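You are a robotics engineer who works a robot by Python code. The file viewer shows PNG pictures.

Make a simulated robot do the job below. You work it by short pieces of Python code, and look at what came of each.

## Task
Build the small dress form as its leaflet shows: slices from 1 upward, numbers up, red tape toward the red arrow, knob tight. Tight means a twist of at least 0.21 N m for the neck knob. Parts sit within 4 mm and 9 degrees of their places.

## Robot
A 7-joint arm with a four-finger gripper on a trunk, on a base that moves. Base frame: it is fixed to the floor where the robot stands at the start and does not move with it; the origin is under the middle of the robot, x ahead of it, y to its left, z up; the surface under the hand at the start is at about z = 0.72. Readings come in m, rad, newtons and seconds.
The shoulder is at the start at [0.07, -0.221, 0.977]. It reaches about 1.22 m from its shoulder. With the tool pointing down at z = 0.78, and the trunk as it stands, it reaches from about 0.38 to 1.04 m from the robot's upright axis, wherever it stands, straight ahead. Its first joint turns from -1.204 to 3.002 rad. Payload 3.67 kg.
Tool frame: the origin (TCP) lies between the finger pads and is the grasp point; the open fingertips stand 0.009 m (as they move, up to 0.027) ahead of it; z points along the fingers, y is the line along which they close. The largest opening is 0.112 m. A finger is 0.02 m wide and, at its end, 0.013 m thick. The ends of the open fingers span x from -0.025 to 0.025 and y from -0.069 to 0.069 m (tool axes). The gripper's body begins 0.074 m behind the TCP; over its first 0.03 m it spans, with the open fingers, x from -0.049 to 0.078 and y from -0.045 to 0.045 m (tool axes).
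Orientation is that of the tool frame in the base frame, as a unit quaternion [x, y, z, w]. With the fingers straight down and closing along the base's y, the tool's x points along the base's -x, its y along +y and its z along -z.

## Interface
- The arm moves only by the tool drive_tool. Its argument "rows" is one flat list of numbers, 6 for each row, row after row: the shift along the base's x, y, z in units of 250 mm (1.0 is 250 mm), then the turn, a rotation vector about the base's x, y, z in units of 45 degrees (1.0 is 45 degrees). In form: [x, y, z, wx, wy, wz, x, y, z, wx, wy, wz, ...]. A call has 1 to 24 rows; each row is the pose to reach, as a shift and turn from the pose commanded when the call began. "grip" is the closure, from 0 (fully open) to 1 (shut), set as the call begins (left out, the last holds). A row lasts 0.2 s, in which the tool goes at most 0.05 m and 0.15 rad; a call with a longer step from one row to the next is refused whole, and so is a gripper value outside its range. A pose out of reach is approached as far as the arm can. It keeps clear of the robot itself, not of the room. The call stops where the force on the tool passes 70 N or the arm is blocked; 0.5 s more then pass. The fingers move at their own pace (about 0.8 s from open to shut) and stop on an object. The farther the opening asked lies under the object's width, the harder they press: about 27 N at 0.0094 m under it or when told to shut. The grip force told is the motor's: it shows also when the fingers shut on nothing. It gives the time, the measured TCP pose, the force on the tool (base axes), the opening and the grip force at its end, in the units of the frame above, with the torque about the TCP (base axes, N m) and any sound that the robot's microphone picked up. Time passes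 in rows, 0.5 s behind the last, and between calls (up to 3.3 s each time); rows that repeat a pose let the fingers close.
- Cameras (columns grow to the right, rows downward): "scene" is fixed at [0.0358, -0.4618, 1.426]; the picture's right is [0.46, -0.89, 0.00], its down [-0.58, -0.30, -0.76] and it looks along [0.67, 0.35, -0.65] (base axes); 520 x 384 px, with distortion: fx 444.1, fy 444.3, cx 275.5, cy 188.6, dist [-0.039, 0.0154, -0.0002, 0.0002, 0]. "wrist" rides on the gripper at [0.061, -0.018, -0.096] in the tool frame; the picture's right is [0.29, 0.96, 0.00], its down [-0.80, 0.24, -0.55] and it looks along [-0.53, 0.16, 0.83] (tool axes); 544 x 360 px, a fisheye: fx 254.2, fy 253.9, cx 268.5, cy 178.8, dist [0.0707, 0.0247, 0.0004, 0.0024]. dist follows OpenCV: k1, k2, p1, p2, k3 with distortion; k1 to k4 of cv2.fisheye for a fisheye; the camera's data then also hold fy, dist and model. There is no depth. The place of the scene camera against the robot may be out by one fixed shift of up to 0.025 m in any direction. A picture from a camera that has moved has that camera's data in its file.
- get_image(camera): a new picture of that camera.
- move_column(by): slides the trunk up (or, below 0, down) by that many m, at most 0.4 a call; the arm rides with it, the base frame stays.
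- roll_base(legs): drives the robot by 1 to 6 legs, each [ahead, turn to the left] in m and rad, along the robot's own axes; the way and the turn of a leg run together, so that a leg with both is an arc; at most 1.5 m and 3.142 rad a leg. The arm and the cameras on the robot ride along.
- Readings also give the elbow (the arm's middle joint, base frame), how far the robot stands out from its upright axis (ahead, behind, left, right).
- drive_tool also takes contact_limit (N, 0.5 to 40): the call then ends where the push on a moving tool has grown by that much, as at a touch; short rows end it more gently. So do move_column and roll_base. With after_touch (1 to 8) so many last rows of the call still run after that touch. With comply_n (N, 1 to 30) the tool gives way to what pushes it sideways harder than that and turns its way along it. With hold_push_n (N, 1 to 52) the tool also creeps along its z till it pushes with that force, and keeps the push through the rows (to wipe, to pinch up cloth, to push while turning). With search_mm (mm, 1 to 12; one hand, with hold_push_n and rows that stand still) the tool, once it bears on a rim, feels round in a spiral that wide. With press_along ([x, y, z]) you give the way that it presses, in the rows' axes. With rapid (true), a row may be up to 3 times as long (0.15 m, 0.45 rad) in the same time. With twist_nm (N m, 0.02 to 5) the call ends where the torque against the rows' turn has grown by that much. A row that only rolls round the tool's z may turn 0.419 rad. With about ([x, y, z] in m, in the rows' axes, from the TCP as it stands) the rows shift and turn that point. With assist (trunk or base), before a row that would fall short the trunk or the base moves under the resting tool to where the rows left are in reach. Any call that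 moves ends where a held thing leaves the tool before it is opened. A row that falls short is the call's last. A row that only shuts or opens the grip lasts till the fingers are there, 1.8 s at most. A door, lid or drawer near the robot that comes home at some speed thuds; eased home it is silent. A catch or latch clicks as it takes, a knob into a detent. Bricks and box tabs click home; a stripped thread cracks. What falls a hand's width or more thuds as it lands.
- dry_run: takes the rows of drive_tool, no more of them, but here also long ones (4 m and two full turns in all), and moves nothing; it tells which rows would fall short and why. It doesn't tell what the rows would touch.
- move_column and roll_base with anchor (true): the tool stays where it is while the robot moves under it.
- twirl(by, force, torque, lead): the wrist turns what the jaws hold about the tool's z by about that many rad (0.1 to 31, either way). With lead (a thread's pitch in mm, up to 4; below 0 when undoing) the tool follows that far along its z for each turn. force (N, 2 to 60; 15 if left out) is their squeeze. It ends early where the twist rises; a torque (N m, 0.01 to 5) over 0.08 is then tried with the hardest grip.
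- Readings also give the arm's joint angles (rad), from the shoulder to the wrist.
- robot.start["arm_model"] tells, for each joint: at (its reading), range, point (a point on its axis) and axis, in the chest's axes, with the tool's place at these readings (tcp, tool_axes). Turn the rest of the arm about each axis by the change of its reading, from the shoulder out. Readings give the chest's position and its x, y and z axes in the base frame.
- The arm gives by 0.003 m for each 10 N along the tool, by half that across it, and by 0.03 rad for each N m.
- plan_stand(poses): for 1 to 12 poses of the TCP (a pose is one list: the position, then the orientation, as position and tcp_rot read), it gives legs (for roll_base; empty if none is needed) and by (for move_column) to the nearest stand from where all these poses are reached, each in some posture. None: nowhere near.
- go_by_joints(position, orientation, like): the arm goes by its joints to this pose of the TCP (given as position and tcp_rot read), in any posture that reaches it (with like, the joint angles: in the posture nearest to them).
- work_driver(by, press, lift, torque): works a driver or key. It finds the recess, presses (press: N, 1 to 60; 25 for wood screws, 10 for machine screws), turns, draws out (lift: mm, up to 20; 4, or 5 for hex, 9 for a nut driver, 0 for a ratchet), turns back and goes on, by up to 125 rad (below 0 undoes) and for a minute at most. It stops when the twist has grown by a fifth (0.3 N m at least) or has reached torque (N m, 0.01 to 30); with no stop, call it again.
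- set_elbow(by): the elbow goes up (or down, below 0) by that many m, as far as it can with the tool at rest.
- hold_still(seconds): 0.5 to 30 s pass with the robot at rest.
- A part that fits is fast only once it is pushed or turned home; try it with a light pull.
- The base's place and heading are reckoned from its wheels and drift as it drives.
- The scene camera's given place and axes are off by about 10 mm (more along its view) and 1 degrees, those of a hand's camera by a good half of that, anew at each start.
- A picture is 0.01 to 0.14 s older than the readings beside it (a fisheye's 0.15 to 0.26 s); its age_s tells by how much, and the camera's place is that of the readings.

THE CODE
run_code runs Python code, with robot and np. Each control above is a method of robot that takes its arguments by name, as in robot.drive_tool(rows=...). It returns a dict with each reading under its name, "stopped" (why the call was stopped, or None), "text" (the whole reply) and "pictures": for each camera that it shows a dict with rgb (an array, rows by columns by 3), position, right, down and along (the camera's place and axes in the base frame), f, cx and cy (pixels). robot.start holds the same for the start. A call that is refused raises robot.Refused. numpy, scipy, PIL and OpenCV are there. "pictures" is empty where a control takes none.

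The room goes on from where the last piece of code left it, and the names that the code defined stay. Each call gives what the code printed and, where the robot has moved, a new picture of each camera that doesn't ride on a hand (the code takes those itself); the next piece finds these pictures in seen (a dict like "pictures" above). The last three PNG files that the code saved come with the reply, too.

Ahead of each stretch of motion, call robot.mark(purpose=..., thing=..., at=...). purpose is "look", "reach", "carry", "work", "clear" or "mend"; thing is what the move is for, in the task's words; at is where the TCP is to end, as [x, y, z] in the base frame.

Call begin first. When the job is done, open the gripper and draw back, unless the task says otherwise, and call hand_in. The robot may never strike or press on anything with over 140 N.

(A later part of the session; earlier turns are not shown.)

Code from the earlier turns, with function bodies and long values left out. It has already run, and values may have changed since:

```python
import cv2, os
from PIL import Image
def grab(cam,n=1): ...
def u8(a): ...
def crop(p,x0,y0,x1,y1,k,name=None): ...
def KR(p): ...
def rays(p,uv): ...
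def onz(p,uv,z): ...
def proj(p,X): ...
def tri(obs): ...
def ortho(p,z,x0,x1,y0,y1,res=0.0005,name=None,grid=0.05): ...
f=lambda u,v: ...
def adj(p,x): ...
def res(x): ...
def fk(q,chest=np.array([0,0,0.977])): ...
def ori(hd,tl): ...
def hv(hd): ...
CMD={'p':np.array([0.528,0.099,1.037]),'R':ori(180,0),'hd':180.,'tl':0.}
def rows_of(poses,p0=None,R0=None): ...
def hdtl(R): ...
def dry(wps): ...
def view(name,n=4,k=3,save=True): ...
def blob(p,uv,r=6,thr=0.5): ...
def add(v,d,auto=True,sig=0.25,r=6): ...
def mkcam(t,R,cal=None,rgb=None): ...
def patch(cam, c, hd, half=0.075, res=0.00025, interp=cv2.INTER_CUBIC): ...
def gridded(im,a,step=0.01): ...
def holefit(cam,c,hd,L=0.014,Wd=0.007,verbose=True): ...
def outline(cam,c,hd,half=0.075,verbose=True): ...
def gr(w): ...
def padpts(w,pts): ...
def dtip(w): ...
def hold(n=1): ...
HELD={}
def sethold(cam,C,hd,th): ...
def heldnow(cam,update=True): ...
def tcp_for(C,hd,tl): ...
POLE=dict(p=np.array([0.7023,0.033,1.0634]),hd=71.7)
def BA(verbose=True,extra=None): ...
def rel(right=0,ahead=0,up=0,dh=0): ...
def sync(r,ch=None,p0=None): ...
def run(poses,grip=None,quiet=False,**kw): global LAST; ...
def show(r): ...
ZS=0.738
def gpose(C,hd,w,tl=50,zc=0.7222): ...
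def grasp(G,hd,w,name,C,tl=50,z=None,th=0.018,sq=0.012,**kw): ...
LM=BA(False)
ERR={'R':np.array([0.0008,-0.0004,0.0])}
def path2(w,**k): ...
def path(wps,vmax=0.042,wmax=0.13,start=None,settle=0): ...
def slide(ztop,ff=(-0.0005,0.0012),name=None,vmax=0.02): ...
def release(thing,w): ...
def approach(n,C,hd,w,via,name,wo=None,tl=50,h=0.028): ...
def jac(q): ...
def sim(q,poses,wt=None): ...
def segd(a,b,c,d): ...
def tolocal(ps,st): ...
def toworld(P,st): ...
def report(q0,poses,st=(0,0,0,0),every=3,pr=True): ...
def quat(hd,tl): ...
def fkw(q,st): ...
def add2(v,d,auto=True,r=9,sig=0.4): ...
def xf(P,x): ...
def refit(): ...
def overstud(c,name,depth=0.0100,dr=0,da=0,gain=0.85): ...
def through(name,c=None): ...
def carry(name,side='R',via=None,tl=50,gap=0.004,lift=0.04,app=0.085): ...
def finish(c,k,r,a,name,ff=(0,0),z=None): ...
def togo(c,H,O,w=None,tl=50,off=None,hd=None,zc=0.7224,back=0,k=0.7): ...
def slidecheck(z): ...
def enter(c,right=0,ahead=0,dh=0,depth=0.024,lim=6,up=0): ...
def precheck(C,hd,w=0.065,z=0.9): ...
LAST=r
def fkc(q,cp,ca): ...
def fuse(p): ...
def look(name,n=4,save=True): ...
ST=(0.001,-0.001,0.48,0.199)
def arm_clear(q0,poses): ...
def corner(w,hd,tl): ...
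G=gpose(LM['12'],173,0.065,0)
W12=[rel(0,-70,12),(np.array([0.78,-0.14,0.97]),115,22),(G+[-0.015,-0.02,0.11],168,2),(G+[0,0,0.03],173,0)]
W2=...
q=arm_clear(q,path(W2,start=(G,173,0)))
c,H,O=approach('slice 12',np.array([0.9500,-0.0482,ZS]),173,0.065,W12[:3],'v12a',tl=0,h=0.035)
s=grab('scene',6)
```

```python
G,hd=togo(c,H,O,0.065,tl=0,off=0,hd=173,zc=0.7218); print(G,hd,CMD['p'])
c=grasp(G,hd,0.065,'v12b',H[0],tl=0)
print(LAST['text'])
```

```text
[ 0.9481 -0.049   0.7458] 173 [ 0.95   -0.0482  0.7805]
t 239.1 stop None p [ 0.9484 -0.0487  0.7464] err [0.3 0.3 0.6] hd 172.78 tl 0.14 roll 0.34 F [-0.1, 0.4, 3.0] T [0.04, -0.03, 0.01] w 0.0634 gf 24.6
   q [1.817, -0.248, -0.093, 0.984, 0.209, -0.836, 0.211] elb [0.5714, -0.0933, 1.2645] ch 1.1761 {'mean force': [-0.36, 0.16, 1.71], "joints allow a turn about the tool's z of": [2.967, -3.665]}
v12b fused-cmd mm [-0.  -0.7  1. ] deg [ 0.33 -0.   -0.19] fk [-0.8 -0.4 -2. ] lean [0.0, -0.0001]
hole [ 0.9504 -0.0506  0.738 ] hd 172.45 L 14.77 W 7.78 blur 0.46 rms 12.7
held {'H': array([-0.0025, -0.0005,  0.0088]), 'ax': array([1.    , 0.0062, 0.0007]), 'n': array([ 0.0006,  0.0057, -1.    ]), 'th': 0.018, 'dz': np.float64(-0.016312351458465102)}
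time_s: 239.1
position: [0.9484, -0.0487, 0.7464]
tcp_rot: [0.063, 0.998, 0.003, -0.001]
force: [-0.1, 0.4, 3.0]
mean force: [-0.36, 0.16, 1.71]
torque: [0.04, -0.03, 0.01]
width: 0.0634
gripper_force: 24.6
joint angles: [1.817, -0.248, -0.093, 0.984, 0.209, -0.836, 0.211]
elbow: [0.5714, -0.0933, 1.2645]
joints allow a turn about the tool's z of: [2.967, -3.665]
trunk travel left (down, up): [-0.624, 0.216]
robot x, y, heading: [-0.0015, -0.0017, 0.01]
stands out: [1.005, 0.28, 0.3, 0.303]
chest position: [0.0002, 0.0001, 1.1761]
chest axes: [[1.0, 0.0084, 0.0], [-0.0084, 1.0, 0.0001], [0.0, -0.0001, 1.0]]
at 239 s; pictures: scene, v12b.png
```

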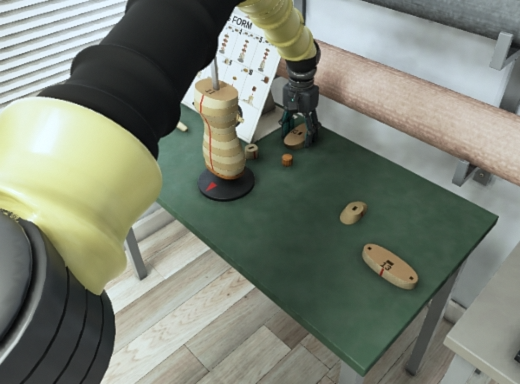

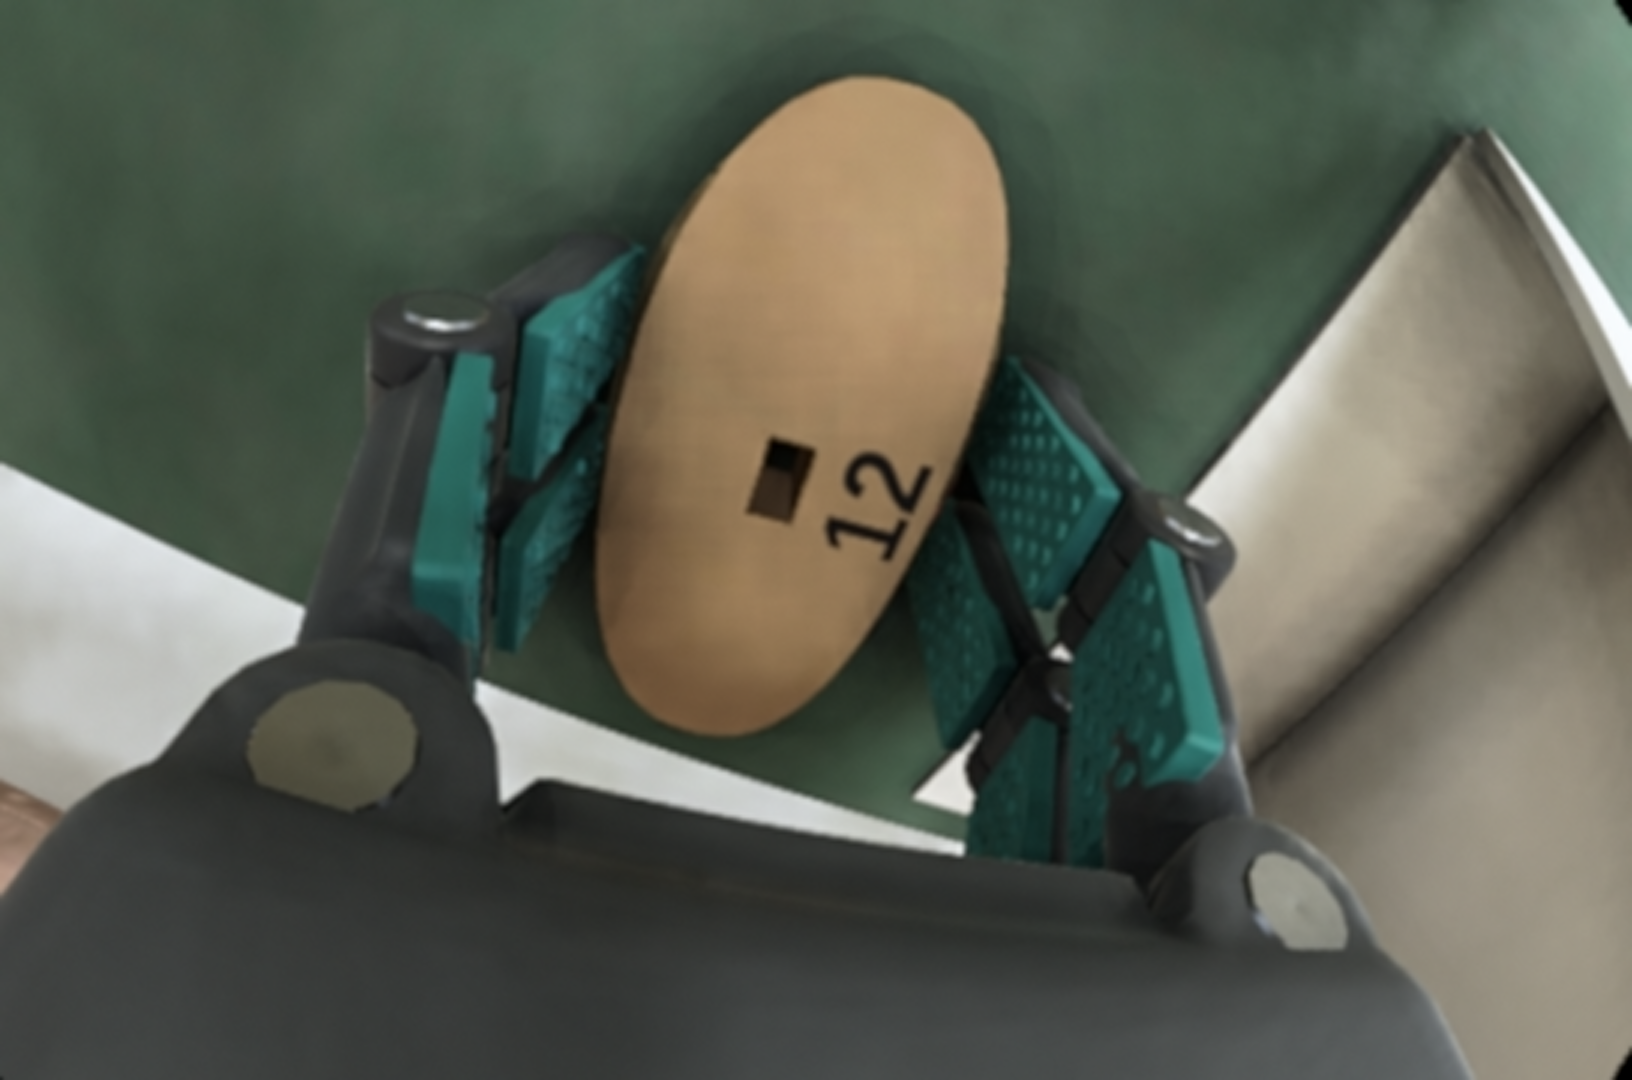

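```python
def carry0(name,thing,hd,via,gap=0.004,lift=0.04,err=(0.0003,-0.0003,0.0),ztop=None):
    hd=hd-np.degrees(np.arctan2(-HELD['ax'][1],HELD['ax'][0]))*0
    T=tcp_for(POLE['p']+[0,0,HELD['th']+gap],hd,0)-np.array(err)
    robot.mark(purpose='carry',thing=thing,at=[float(T[0]),float(T[1]),float(ztop+HELD['H'][2])])
    d=np.array(via[-1][0])-T; d[2]=0; d/=np.linalg.norm(d)
    w=[(CMD['p']+[0,0,lift],CMD['hd'],CMD['tl'],0.03)]+via+[(T+[0,0,0.012]+0.015*d,hd,0,0.032),(T+[0,0,0.005],hd,0,0.014),(T,hd,0,0.005)]
    P=path(w,settle=1); return P
P=carry0('v12c','slice 12',POLE['hd']+180,[((0.86,-0.09,1.03),195,0),((0.76,-0.02,1.11),235,0)],ztop=0.9935)
print(len(P)); q=arm_clear(np.array(LAST['joint angles']),P)
for p in P: print(np.round(p[0],3),round(float(p[1]),1))
```

```text
21
  fore-pole 0.134  leaflet 0.076 err 0.000 margin 0.15 [ 2.62 -0.12  0.39  1.77 -0.12 -0.85 -0.78] [ 0.36 -0.14  1.61]
[ 0.948 -0.049  0.76 ] 173.0
[ 0.948 -0.049  0.791] 173.0
[ 0.944 -0.052  0.832] 174.0
[ 0.934 -0.059  0.872] 176.1
[ 0.922 -0.067  0.91 ] 179.0
[ 0.906 -0.075  0.947] 182.7
[ 0.889 -0.083  0.983] 187.1
[ 0.868 -0.089  1.018] 192.6
[ 0.846 -0.087  1.048] 199.8
[ 0.827 -0.077  1.07 ] 207.0
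[ 0.81  -0.063  1.087] 214.3
[ 0.793 -0.048  1.099] 221.6
[ 0.776 -0.033  1.107] 228.9
[ 0.757 -0.018  1.11 ] 236.2
[ 0.742 -0.005  1.11 ] 243.5
[0.724 0.011 1.108] 250.7
[0.707 0.026 1.105] 252.1
[0.701 0.031 1.099] 252.1
[0.701 0.031 1.096] 252.1
[0.701 0.031 1.095] 252.1
[0.701 0.031 1.095] 252.1
at 239 s; pictures: none, as the robot has not moved
```

```python
r=run(P); c=through('v12c'); 
Image.fromarray(u8(cv2.resize(c['rgb'].astype(np.float32),None,fx=3,fy=3,interpolation=cv2.INTER_CUBIC))).save('w.png')
C=c['t']+c['Rtool']@HELD['H']; holefit(c,C,CMD['hd'])
s=grab('scene',6); crop(s,160,0,300,130,7,'sc.png')
```

```text
t 243.4 stop None p [0.7011 0.0308 1.0932] err [ 0.6 -0.5 -1.4] hd 252.27 tl 0.09 roll 0.07 F [-0.7, 0.5, -1.1] T [-0.01, 0.0, 0.0] w 0.0634 gf 24.9
   q [2.615, -0.112, 0.391, 1.766, -0.14, -0.853, -0.768] elb [0.3595, -0.1459, 1.605] ch 1.1773 {"joints allow a turn about the tool's z of": [0.524, -2.967]}
v12c fused-cmd mm [ 0.8 -0.9 -0.6] deg [-0.06  0.07  0.24] fk [-0.1  0.  -1.8] lean [0.0002, -0.0002]
hole top [0.7026 0.0326 1.0852] stud rel: right 0.58 ahead -0.40 up -21.35
hole [0.7034 0.0353 1.0852] hd 252.64 L 9.50 W 7.61 blur 0.50 rms 17.2
at 243 s; pictures: scene, thr.png, w.png, sc.png
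```

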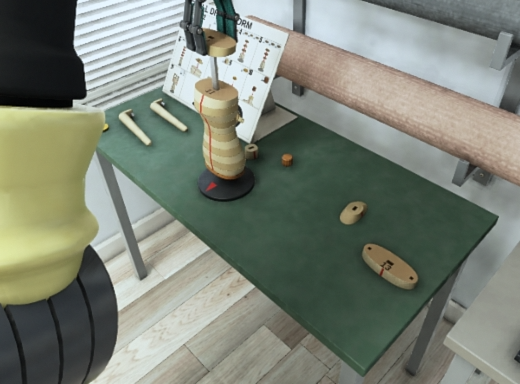

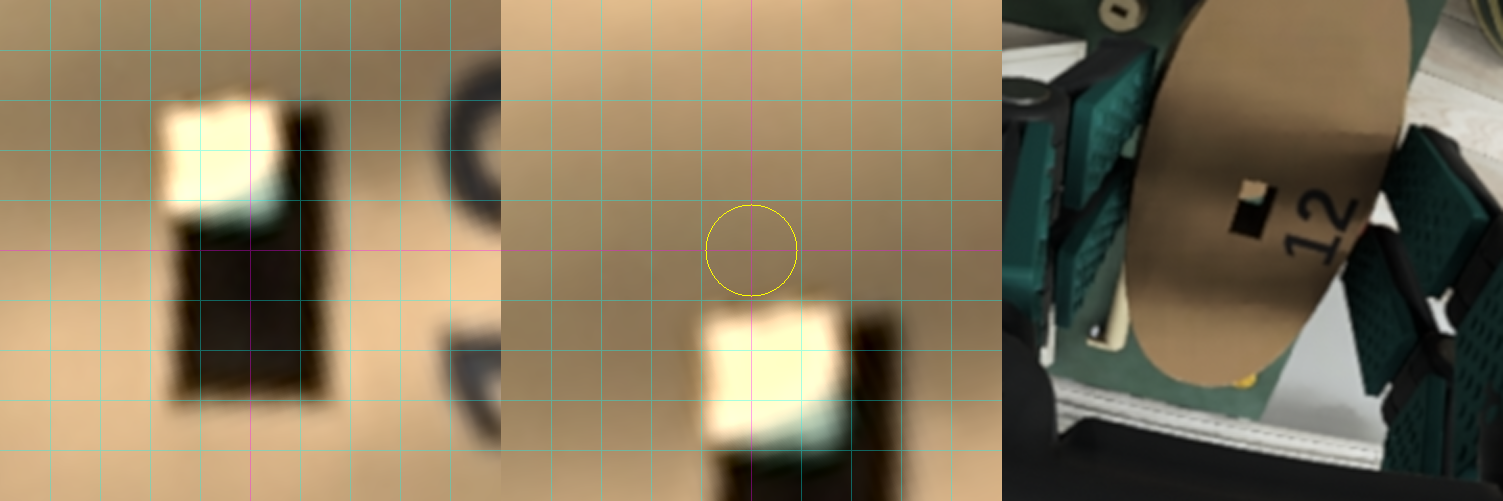

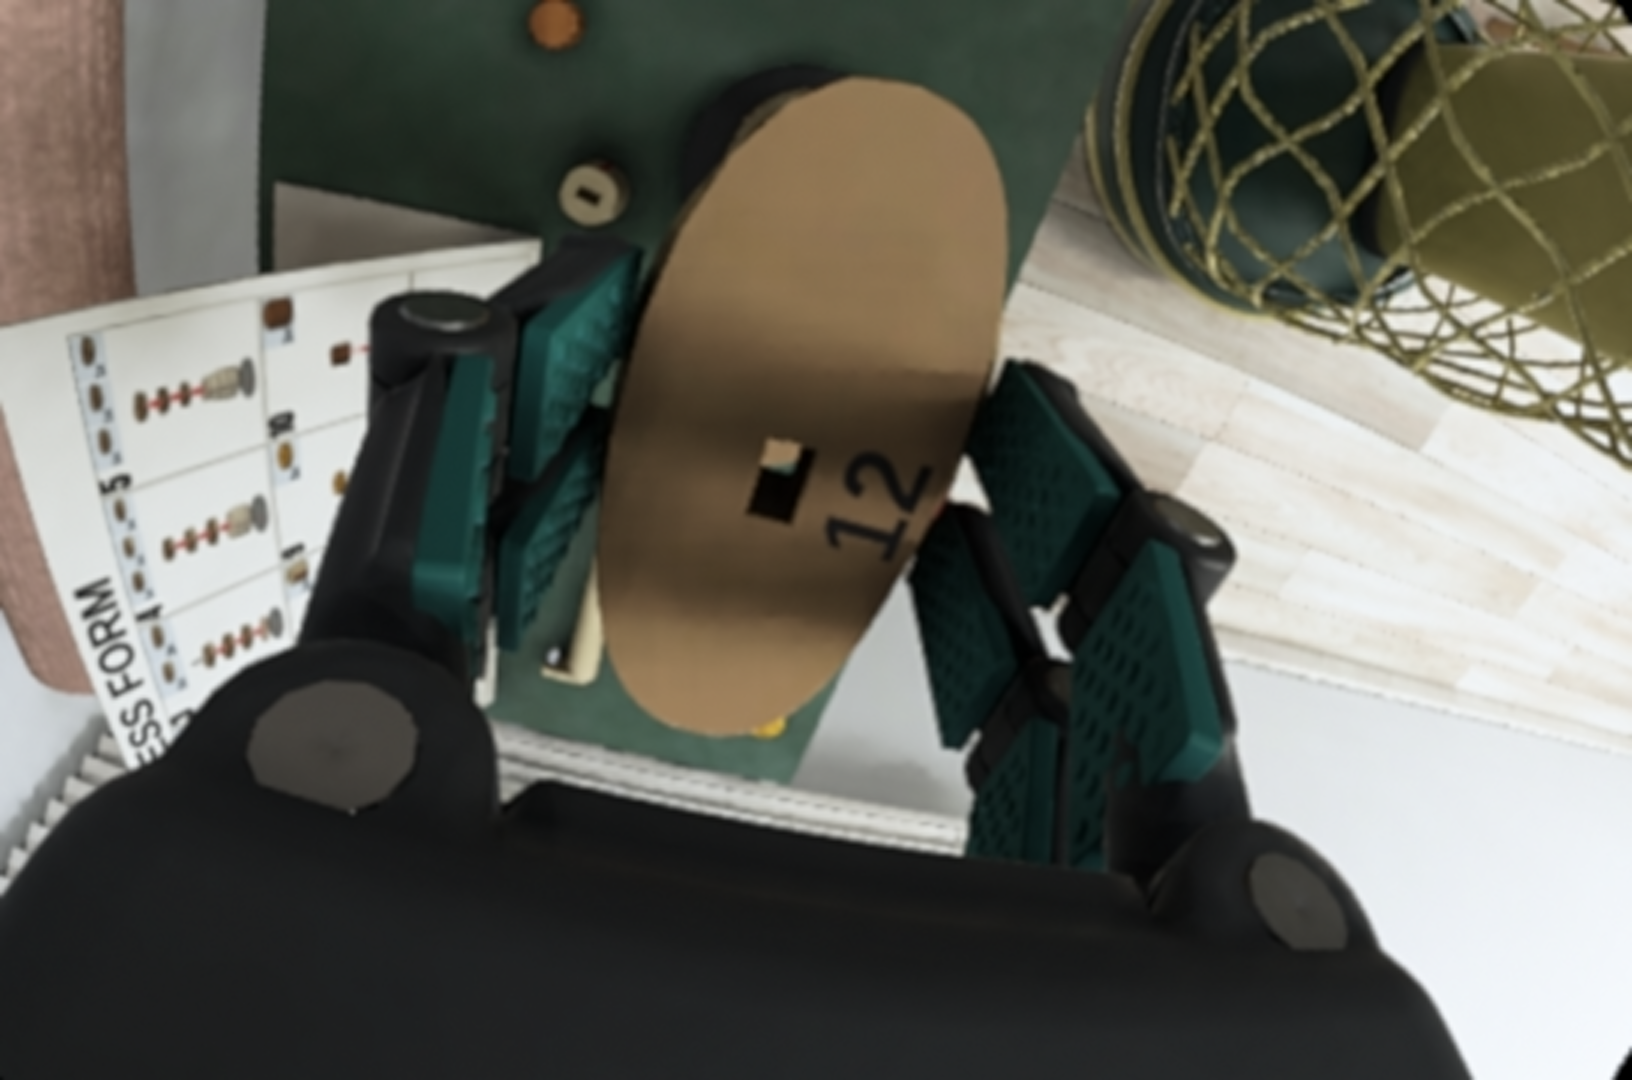

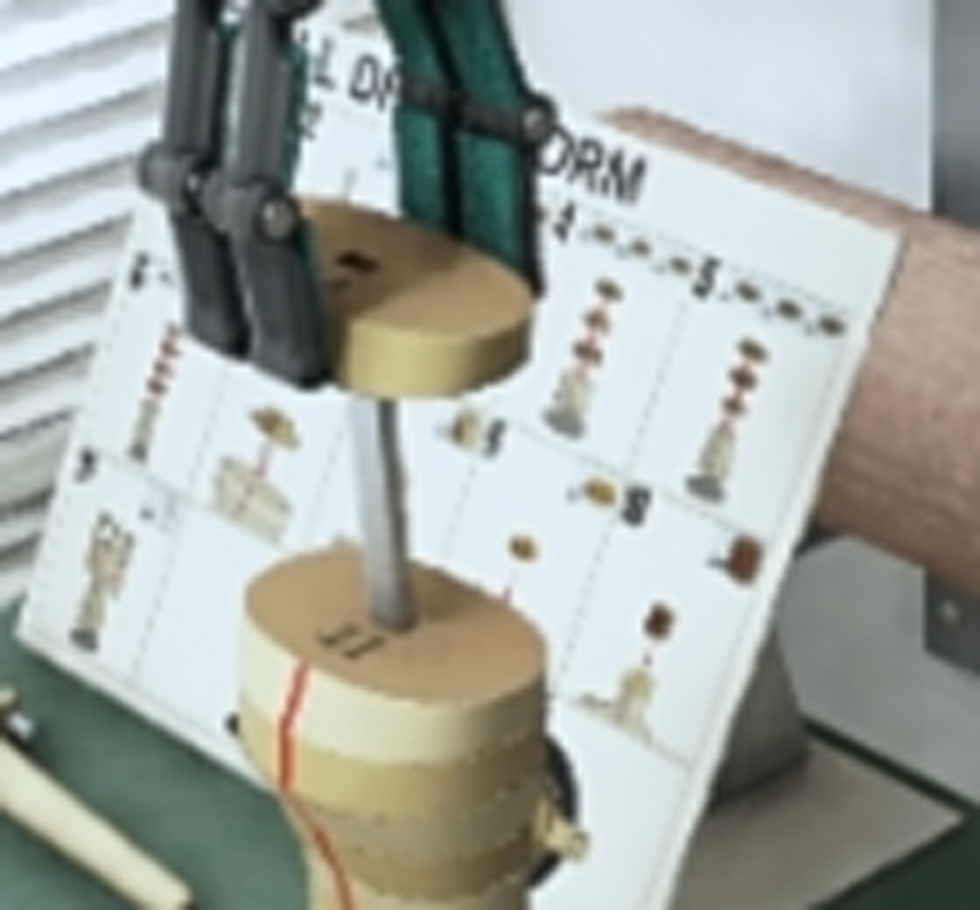

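```python
c=overstud(c,'v12d',gain=0.6)
```

```text
t 245.0 stop None p [0.7007 0.032  1.0795] err [ 0.4  0.4 -1.7] hd 252.27 tl 0.09 roll 0.07 F [-0.2, -0.2, 0.3] T [0.02, 0.0, -0.01] w 0.0634 gf 24.4
   q [2.602, -0.124, 0.386, 1.772, -0.131, -0.831, -0.771] elb [0.3643, -0.1402, 1.5977] ch 1.1768 {"joints allow a turn about the tool's z of": [0.524, -2.967]}
v12d fused-cmd mm [-0.1 -0.3 -1. ] deg [-0.09  0.1   0.22] fk [-0.4 -2.3 -1.8] lean [0.0001, -0.0002]
hole top [0.7015 0.0335 1.0714] stud rel: right -0.72 ahead 0.12 up -7.61
at 245 s; pictures: scene, thr.png
```

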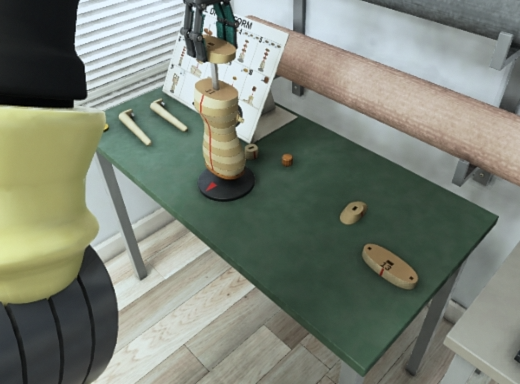

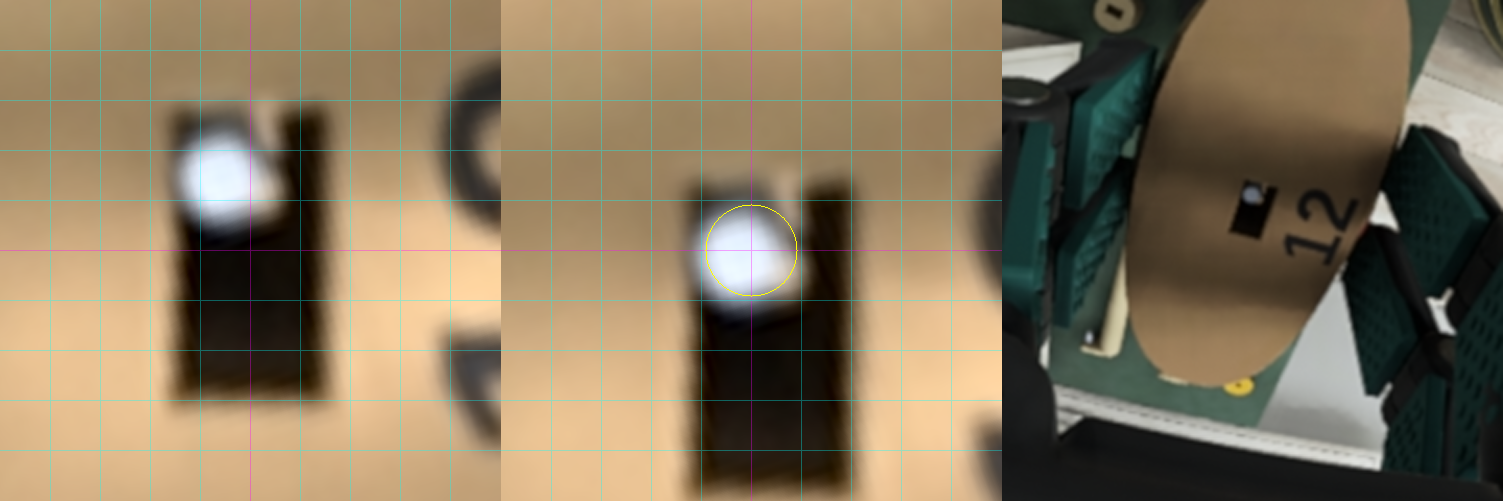

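```python
c=finish(c,12,-0.15,-0.1,'v12e',z=0.9935); print(LAST['text'])
```

```text
t 246.6 stop None p [0.7005 0.0331 1.0666] err [ 0.   1.5 -1. ] hd 252.27 tl 0.09 roll 0.07 F [0.7, 0.2, -0.4] T [0.03, -0.01, -0.01] w 0.0634 gf 24.9
   q [2.587, -0.127, 0.38, 1.778, -0.134, -0.808, -0.77] elb [0.3705, -0.1396, 1.5946] ch 1.1768 {"joints allow a turn about the tool's z of": [0.524, -2.967]}
t 248.4 stop None p [0.7003 0.0306 1.0013] err [-0.2 -1.  -1.2] hd 252.27 tl 0.09 roll 0.07 F [1.0, 0.7, 0.1] T [0.02, -0.03, 0.04] w 0.0634 gf 24.8
   q [2.505, -0.155, 0.361, 1.799, -0.148, -0.702, -0.759] elb [0.4015, -0.1259, 1.5662] ch 1.1768 {"joints allow a turn about the tool's z of": [0.349, -2.967]}
v12e fused-cmd mm [-0.2 -1.  -0.9] deg [-0.06  0.09  0.22] fk [-1.6 -2.  -1.9] lean [0.0002, -0.0001]
top at [0.7016 0.0329 0.9928] wanted 0.9935
time_s: 248.4
position: [0.7003, 0.0306, 1.0013]
tcp_rot: [-0.59, 0.808, 0.0, -0.001]
force: [1.0, 0.7, 0.1]
torque: [0.02, -0.03, 0.04]
width: 0.0634
gripper_force: 24.8
joint angles: [2.505, -0.155, 0.361, 1.799, -0.148, -0.702, -0.759]
elbow: [0.4015, -0.1259, 1.5662]
joints allow a turn about the tool's z of: [0.349, -2.967]
trunk travel left (down, up): [-0.624, 0.216]
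robot x, y, heading: [-0.0015, -0.0017, 0.01]
stands out: [0.771, 0.28, 0.3, 0.3]
chest position: [0.0004, 0.0003, 1.1768]
chest axes: [[1.0, 0.0085, -0.0002], [-0.0085, 1.0, 0.0001], [0.0002, -0.0001, 1.0]]
at 248 s; pictures: scene, v12e.png, sc.png
```

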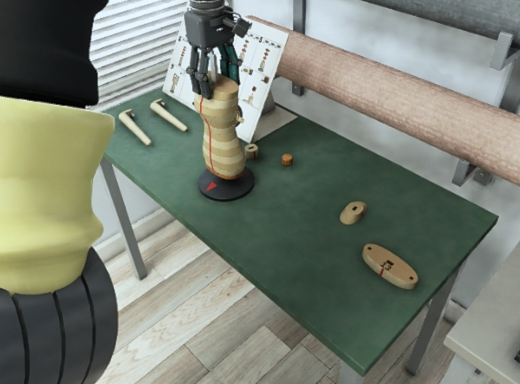

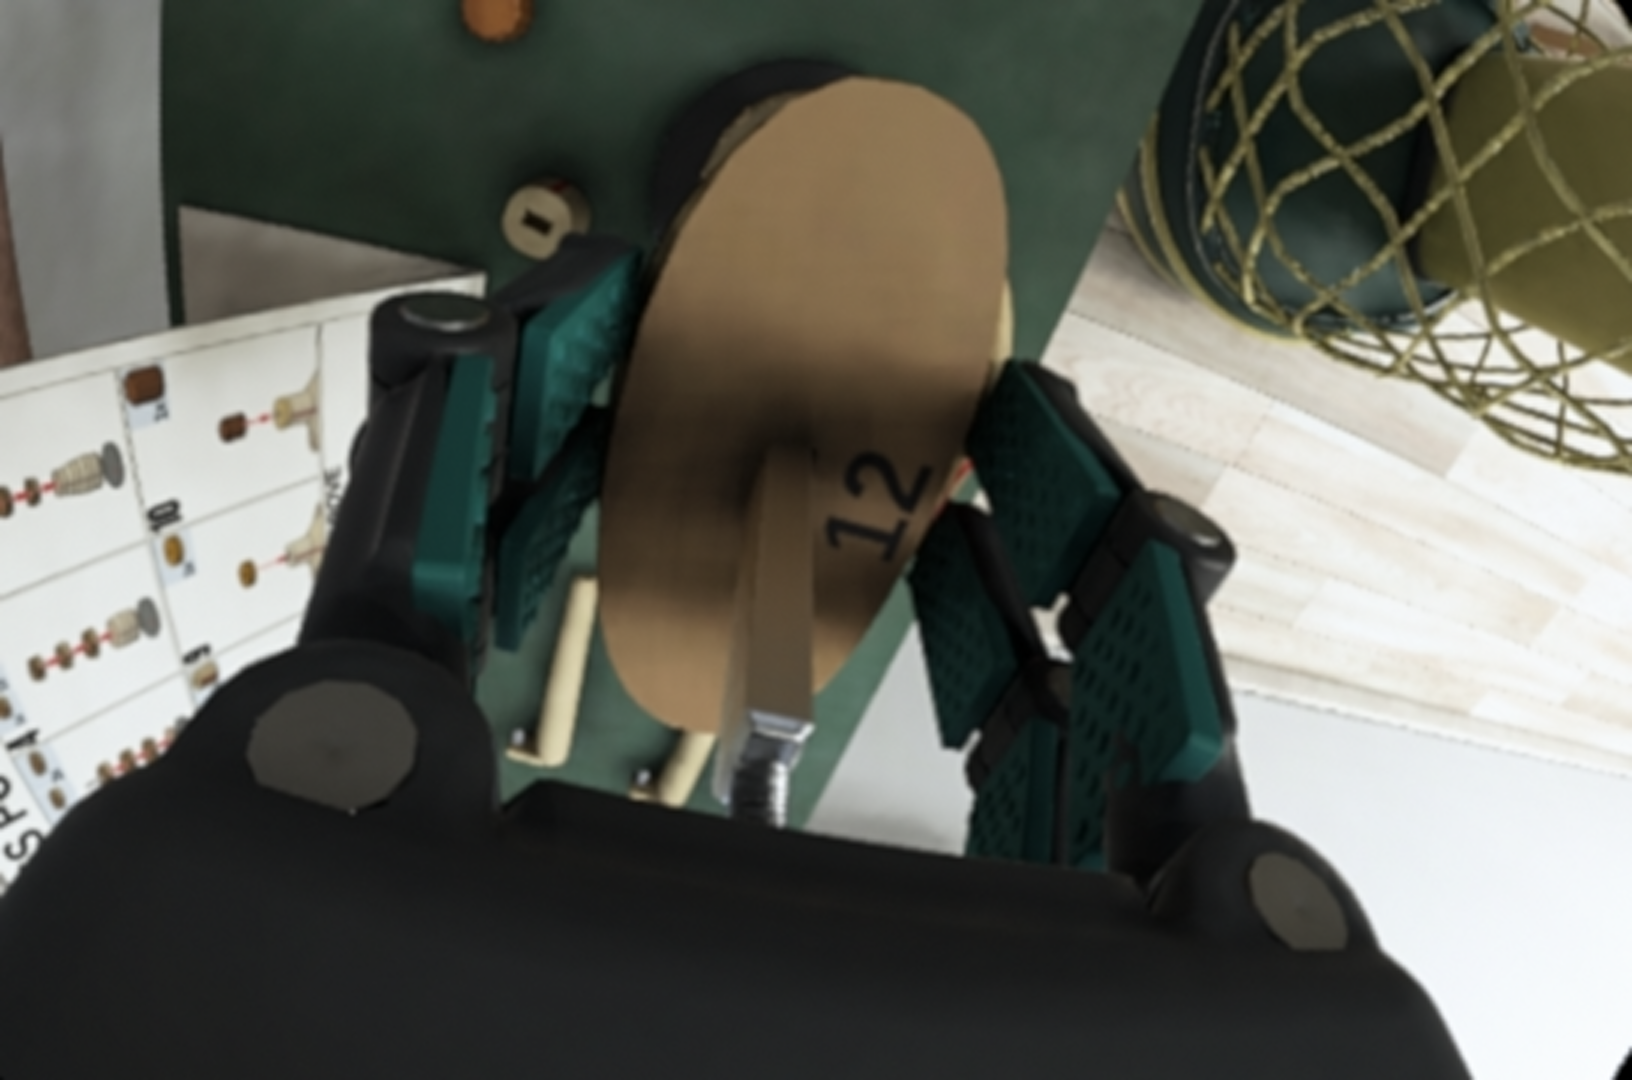

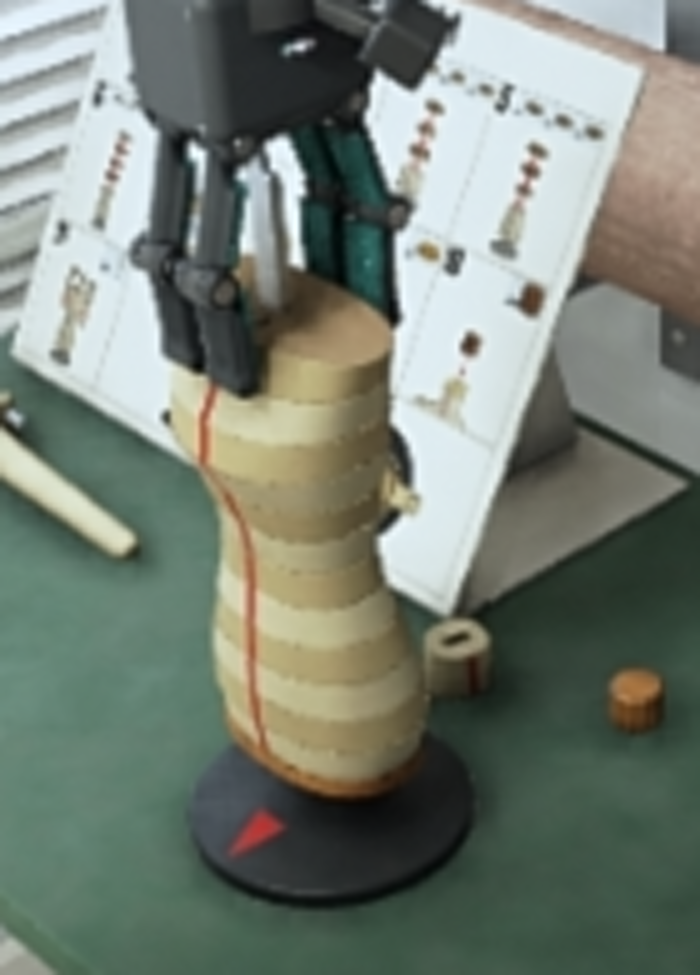

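```python
C13=np.array([0.6189,-0.3972,ZS]); G=gpose(C13,249.3,0.054,0,0.7218)
via=[rel(0,4,30),(np.array([0.672,-0.07,1.05]),251,0),(np.array([0.628,-0.33,0.90]),249.5,0)]
P=path(via+[(G+[0,0,0.058],249.3,0),(G+[0,0,0.03],249.3,0,0.03)],settle=1)
print(len(P)); q=arm_clear(np.array(LAST['joint angles']),P); dry(P[:24]);
report(np.array(LAST['joint angles']),P,ST,every=2);
```

```text
18
  fore-pole 0.180  leaflet 0.323 err 0.000 margin 0.26 [ 2.26  0.34 -0.14  2.01 -0.47 -0.23 -1.09] [ 0.47 -0.4   1.46]
every row is in reach
0 [0.7   0.03  1.022] 252 0 [ 2.53 -0.14  0.37  1.8  -0.14 -0.73 -0.76] e0.000 elb [ 0.39 -0.13  1.58] wr [0.7  0.03 1.24] fore 0.180 hand 0.004
2 [ 0.681 -0.035  1.048] 251 0 [ 2.61 -0.06  0.32  1.9  -0.17 -0.73 -0.8 ] e0.000 elb [ 0.37 -0.18  1.6 ] wr [ 0.68 -0.03  1.27] fore 0.218 hand 0.071
4 [ 0.663 -0.111  1.045] 251 0 [ 2.64  0.03  0.24  1.99 -0.22 -0.68 -0.86] e0.000 elb [ 0.35 -0.23  1.62] wr [ 0.66 -0.11  1.27] fore 0.252 hand 0.150
6 [ 0.651 -0.183  1.015] 250 0 [ 2.63  0.1   0.14  2.05 -0.28 -0.61 -0.91] e0.000 elb [ 0.36 -0.27  1.61] wr [ 0.65 -0.18  1.24] fore 0.282 hand 0.222
8 [ 0.64  -0.248  0.971] 250 0 [ 2.58  0.17  0.05  2.09 -0.33 -0.52 -0.97] e0.000 elb [ 0.38 -0.3   1.59] wr [ 0.64 -0.25  1.19] fore 0.316 hand 0.288
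10 [ 0.631 -0.308  0.921] 250 0 [ 2.51  0.23 -0.04  2.09 -0.39 -0.43 -1.02] e0.000 elb [ 0.4  -0.34  1.56] wr [ 0.63 -0.31  1.14] fore 0.357 hand 0.348
12 [ 0.623 -0.365  0.866] 249 0 [ 2.43  0.3  -0.11  2.07 -0.44 -0.35 -1.07] e0.000 elb [ 0.43 -0.38  1.53] wr [ 0.62 -0.36  1.09] fore 0.406 hand 0.406
14 [ 0.619 -0.397  0.799] 249 0 [ 2.3   0.34 -0.14  2.02 -0.47 -0.26 -1.09] e0.000 elb [ 0.46 -0.4   1.48] wr [ 0.62 -0.4   1.02] fore 0.438 hand 0.438
16 [ 0.619 -0.397  0.777] 249 0 [ 2.26  0.34 -0.14  2.01 -0.47 -0.23 -1.09] e0.000 elb [ 0.47 -0.4   1.46] wr [ 0.62 -0.4   1.  ] fore 0.438 hand 0.438
17 [ 0.619 -0.397  0.777] 249 0 [ 2.26  0.34 -0.14  2.01 -0.47 -0.23 -1.09] e0.000 elb [ 0.47 -0.4   1.46] wr [ 0.62 -0.4   1.  ] fore 0.438 hand 0.438
at 248 s; pictures: scene
```

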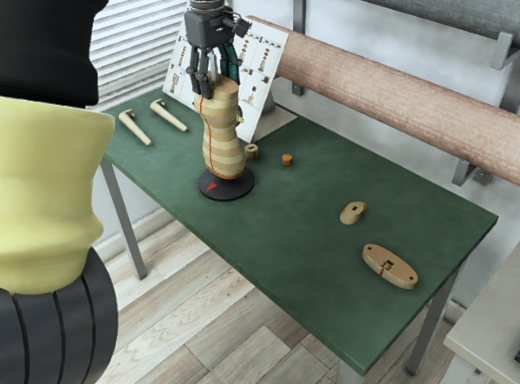

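```python
robot.mark(purpose='clear',thing='slice 12',at=[0.68,-0.035,1.048])
run(hold(1),grip=gr(0.080),quiet=True)
robot.mark(purpose='reach',thing='slice 13',at=[float(v) for v in G])
P=path(via+[(G+[0,0,0.058],249.3,0),(G+[0,0,0.03],249.3,0,0.03)],settle=1)
run(P)
c=look('v13a'); H=holefit(c,C13,249.3); O=outline(c,C13,249.3)
print('outline centre right of hole by %.1f mm'%((O[0]-H[0])@hv(249.3-90)*1e3))
Image.fromarray(gridded(*patch(c,H[0],H[1],0.08,0.0002)[:2])).save('plan.png')
s=grab('scene',6); crop(s,160,20,300,215,5,'sc.png')
```

```text
t 253.0 stop None p [ 0.6177 -0.3976  0.7748] err [-1.2 -0.4 -2. ] hd 249.22 tl 0.19 roll 0.13 F [0.7, 0.2, 0.9] T [0.02, -0.01, 0.02] w 0.0797 gf 0.0
   q [2.257, 0.347, -0.133, 2.004, -0.504, -0.241, -1.063] elb [0.4738, -0.3993, 1.4557] ch 1.1768 {"joints allow a turn about the tool's z of": [5.585, -2.618]}
v13a fused-cmd mm [-1.8 -1.6 -1.2] deg [-0.14  0.23 -0.03] fk [-0.8 -1.7 -2. ] lean [0.0, -0.0003]
hole [ 0.619  -0.3978  0.738 ] hd 249.31 L 14.47 W 7.66 blur 0.63 rms 2.9
outline [ 0.6204 -0.3985  0.738 ] hd 249.15 long 124.8 short 47.7
outline centre right of hole by -1.6 mm
at 253 s; pictures: scene, v13a.png, plan.png, sc.png
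```

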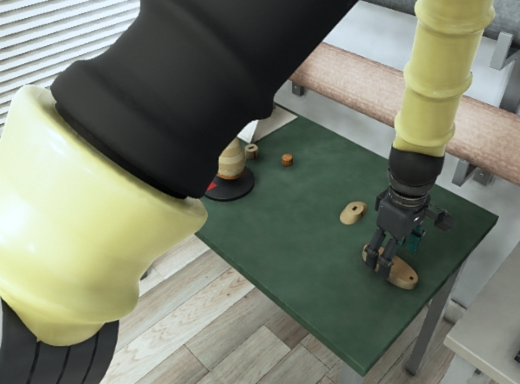

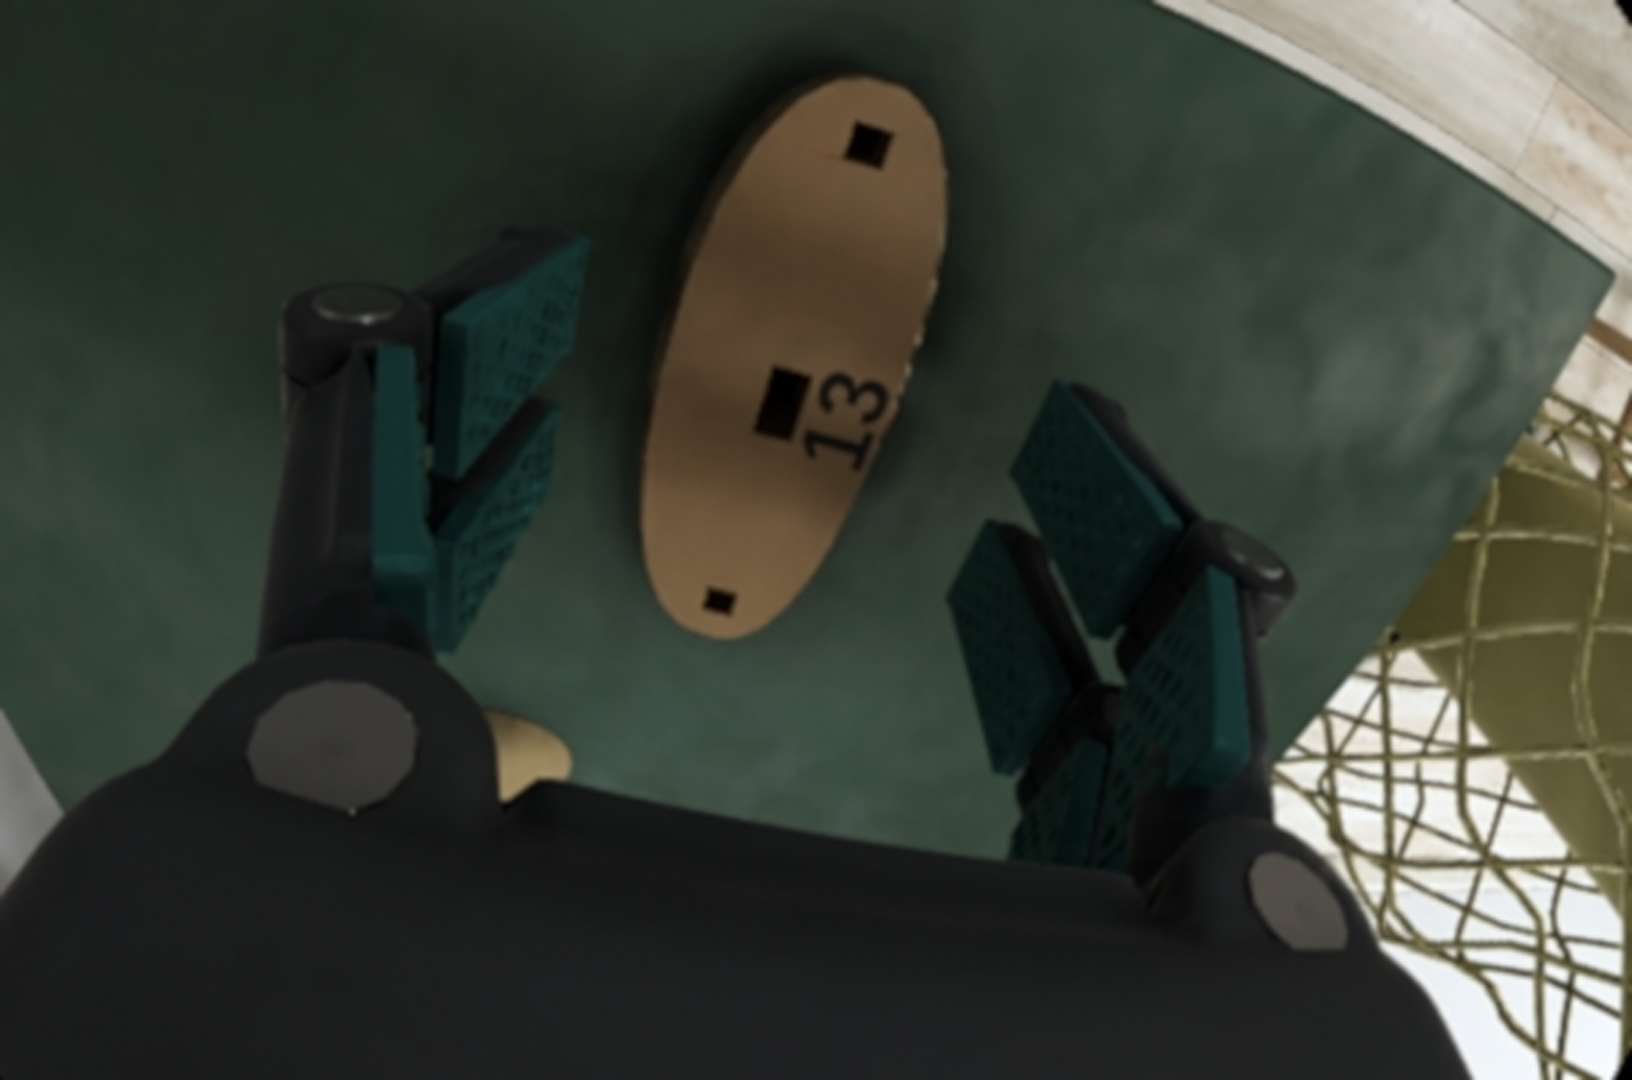

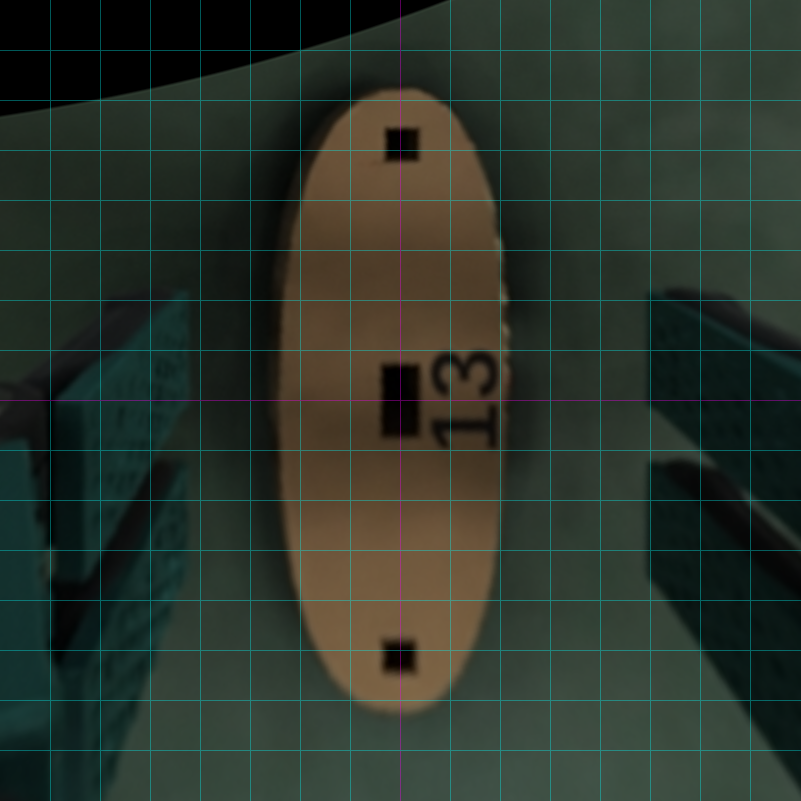

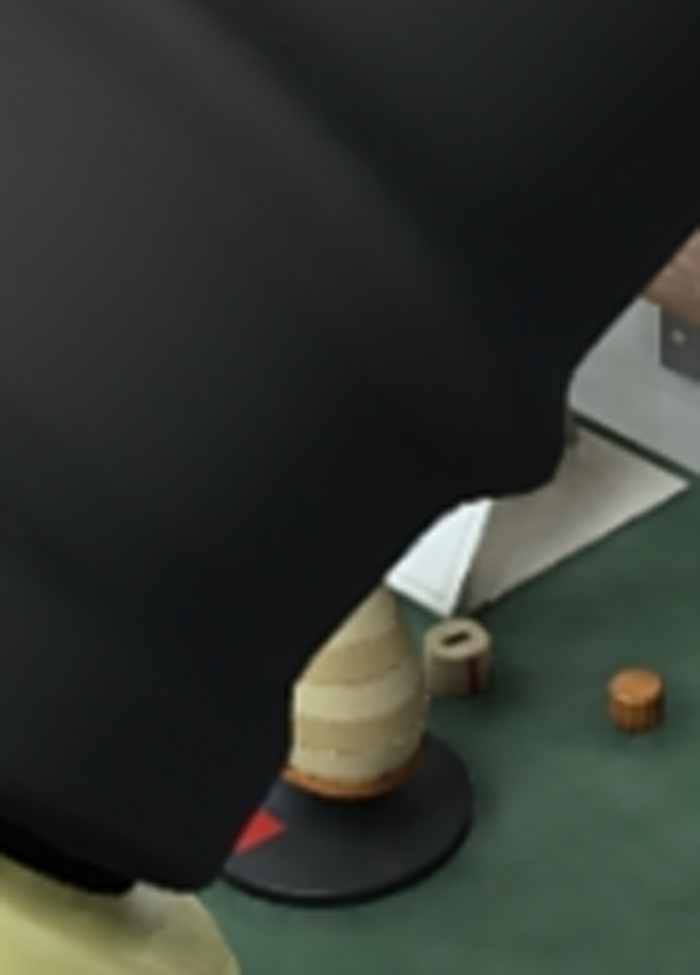

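```python
G,hd=togo(c,H,O,0.053,tl=0,off=-0.0008,hd=249.3,zc=0.7220); print(G,hd,CMD['p'])
c=grasp(G,hd,0.053,'v13b',H[0],tl=0)
P=carry0('v13c','slice 13',POLE['hd']+180,[((0.635,-0.30,0.93),250,0),((0.672,-0.10,1.09),251.5,0)],ztop=1.0115,err=(0.0002,-0.0003,-0.0003))
print(len(P)); q=arm_clear(np.array(LAST['joint angles']),P)
for p in P: print(np.round(p[0],3),round(float(p[1]),1))
```

```text
[ 0.621  -0.3969  0.7477] 249.3 [ 0.6189 -0.3972  0.7768]
t 255.1 stop None p [ 0.6198 -0.3962  0.7458] err [-1.2  0.7 -1.9] hd 249.22 tl 0.19 roll 0.13 F [0.2, 0.6, 0.3] T [0.04, 0.0, -0.03] w 0.0524 gf 27.0
   q [2.196, 0.344, -0.122, 1.976, -0.506, -0.209, -1.058] elb [0.4903, -0.3983, 1.4312] ch 1.1768 {'mean force': [-0.26, 0.22, 0.55], "joints allow a turn about the tool's z of": [5.585, -2.618]}
v13b fused-cmd mm [-1.5 -0.2 -1.2] deg [-0.1   0.19  0.04] fk [-1.3 -1.1 -1.9] lean [0.0003, -0.0005]
hole [ 0.6185 -0.3969  0.738 ] hd 248.53 L 14.65 W 7.64 blur 0.49 rms 3.3
held {'H': array([0.0002, 0.001 , 0.0085]), 'ax': array([0.9999, 0.0142, 0.0029]), 'n': array([ 0.0029,  0.0025, -1.    ]), 'th': 0.018, 'dz': np.float64(-0.016312351458465102)}
21
  fore-pole 0.252  leaflet 0.356 err 0.000 margin 0.28 [ 2.61 -0.11  0.4   1.76 -0.15 -0.86 -0.75] [ 0.36 -0.15  1.6 ]
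[ 0.621 -0.397  0.762] 249.3
[ 0.621 -0.397  0.793] 249.3
[ 0.623 -0.384  0.832] 249.4
[ 0.626 -0.361  0.865] 249.6
[ 0.63  -0.333  0.896] 249.8
[ 0.634 -0.305  0.925] 250.0
[ 0.639 -0.277  0.955] 250.2
[ 0.643 -0.25   0.985] 250.4
[ 0.648 -0.221  1.014] 250.6
[ 0.654 -0.191  1.041] 250.9
[ 0.66  -0.158  1.065] 251.1
[ 0.668 -0.122  1.083] 251.4
[ 0.675 -0.087  1.093] 251.6
[ 0.681 -0.057  1.099] 251.8
[ 0.689 -0.027  1.103] 251.9
[0.696 0.003 1.106] 252.1
[0.701 0.025 1.105] 252.1
[0.703 0.033 1.099] 252.1
[0.703 0.033 1.096] 252.1
[0.703 0.033 1.095] 252.1
[0.703 0.033 1.095] 252.1
at 255 s; pictures: scene, v13b.png
```

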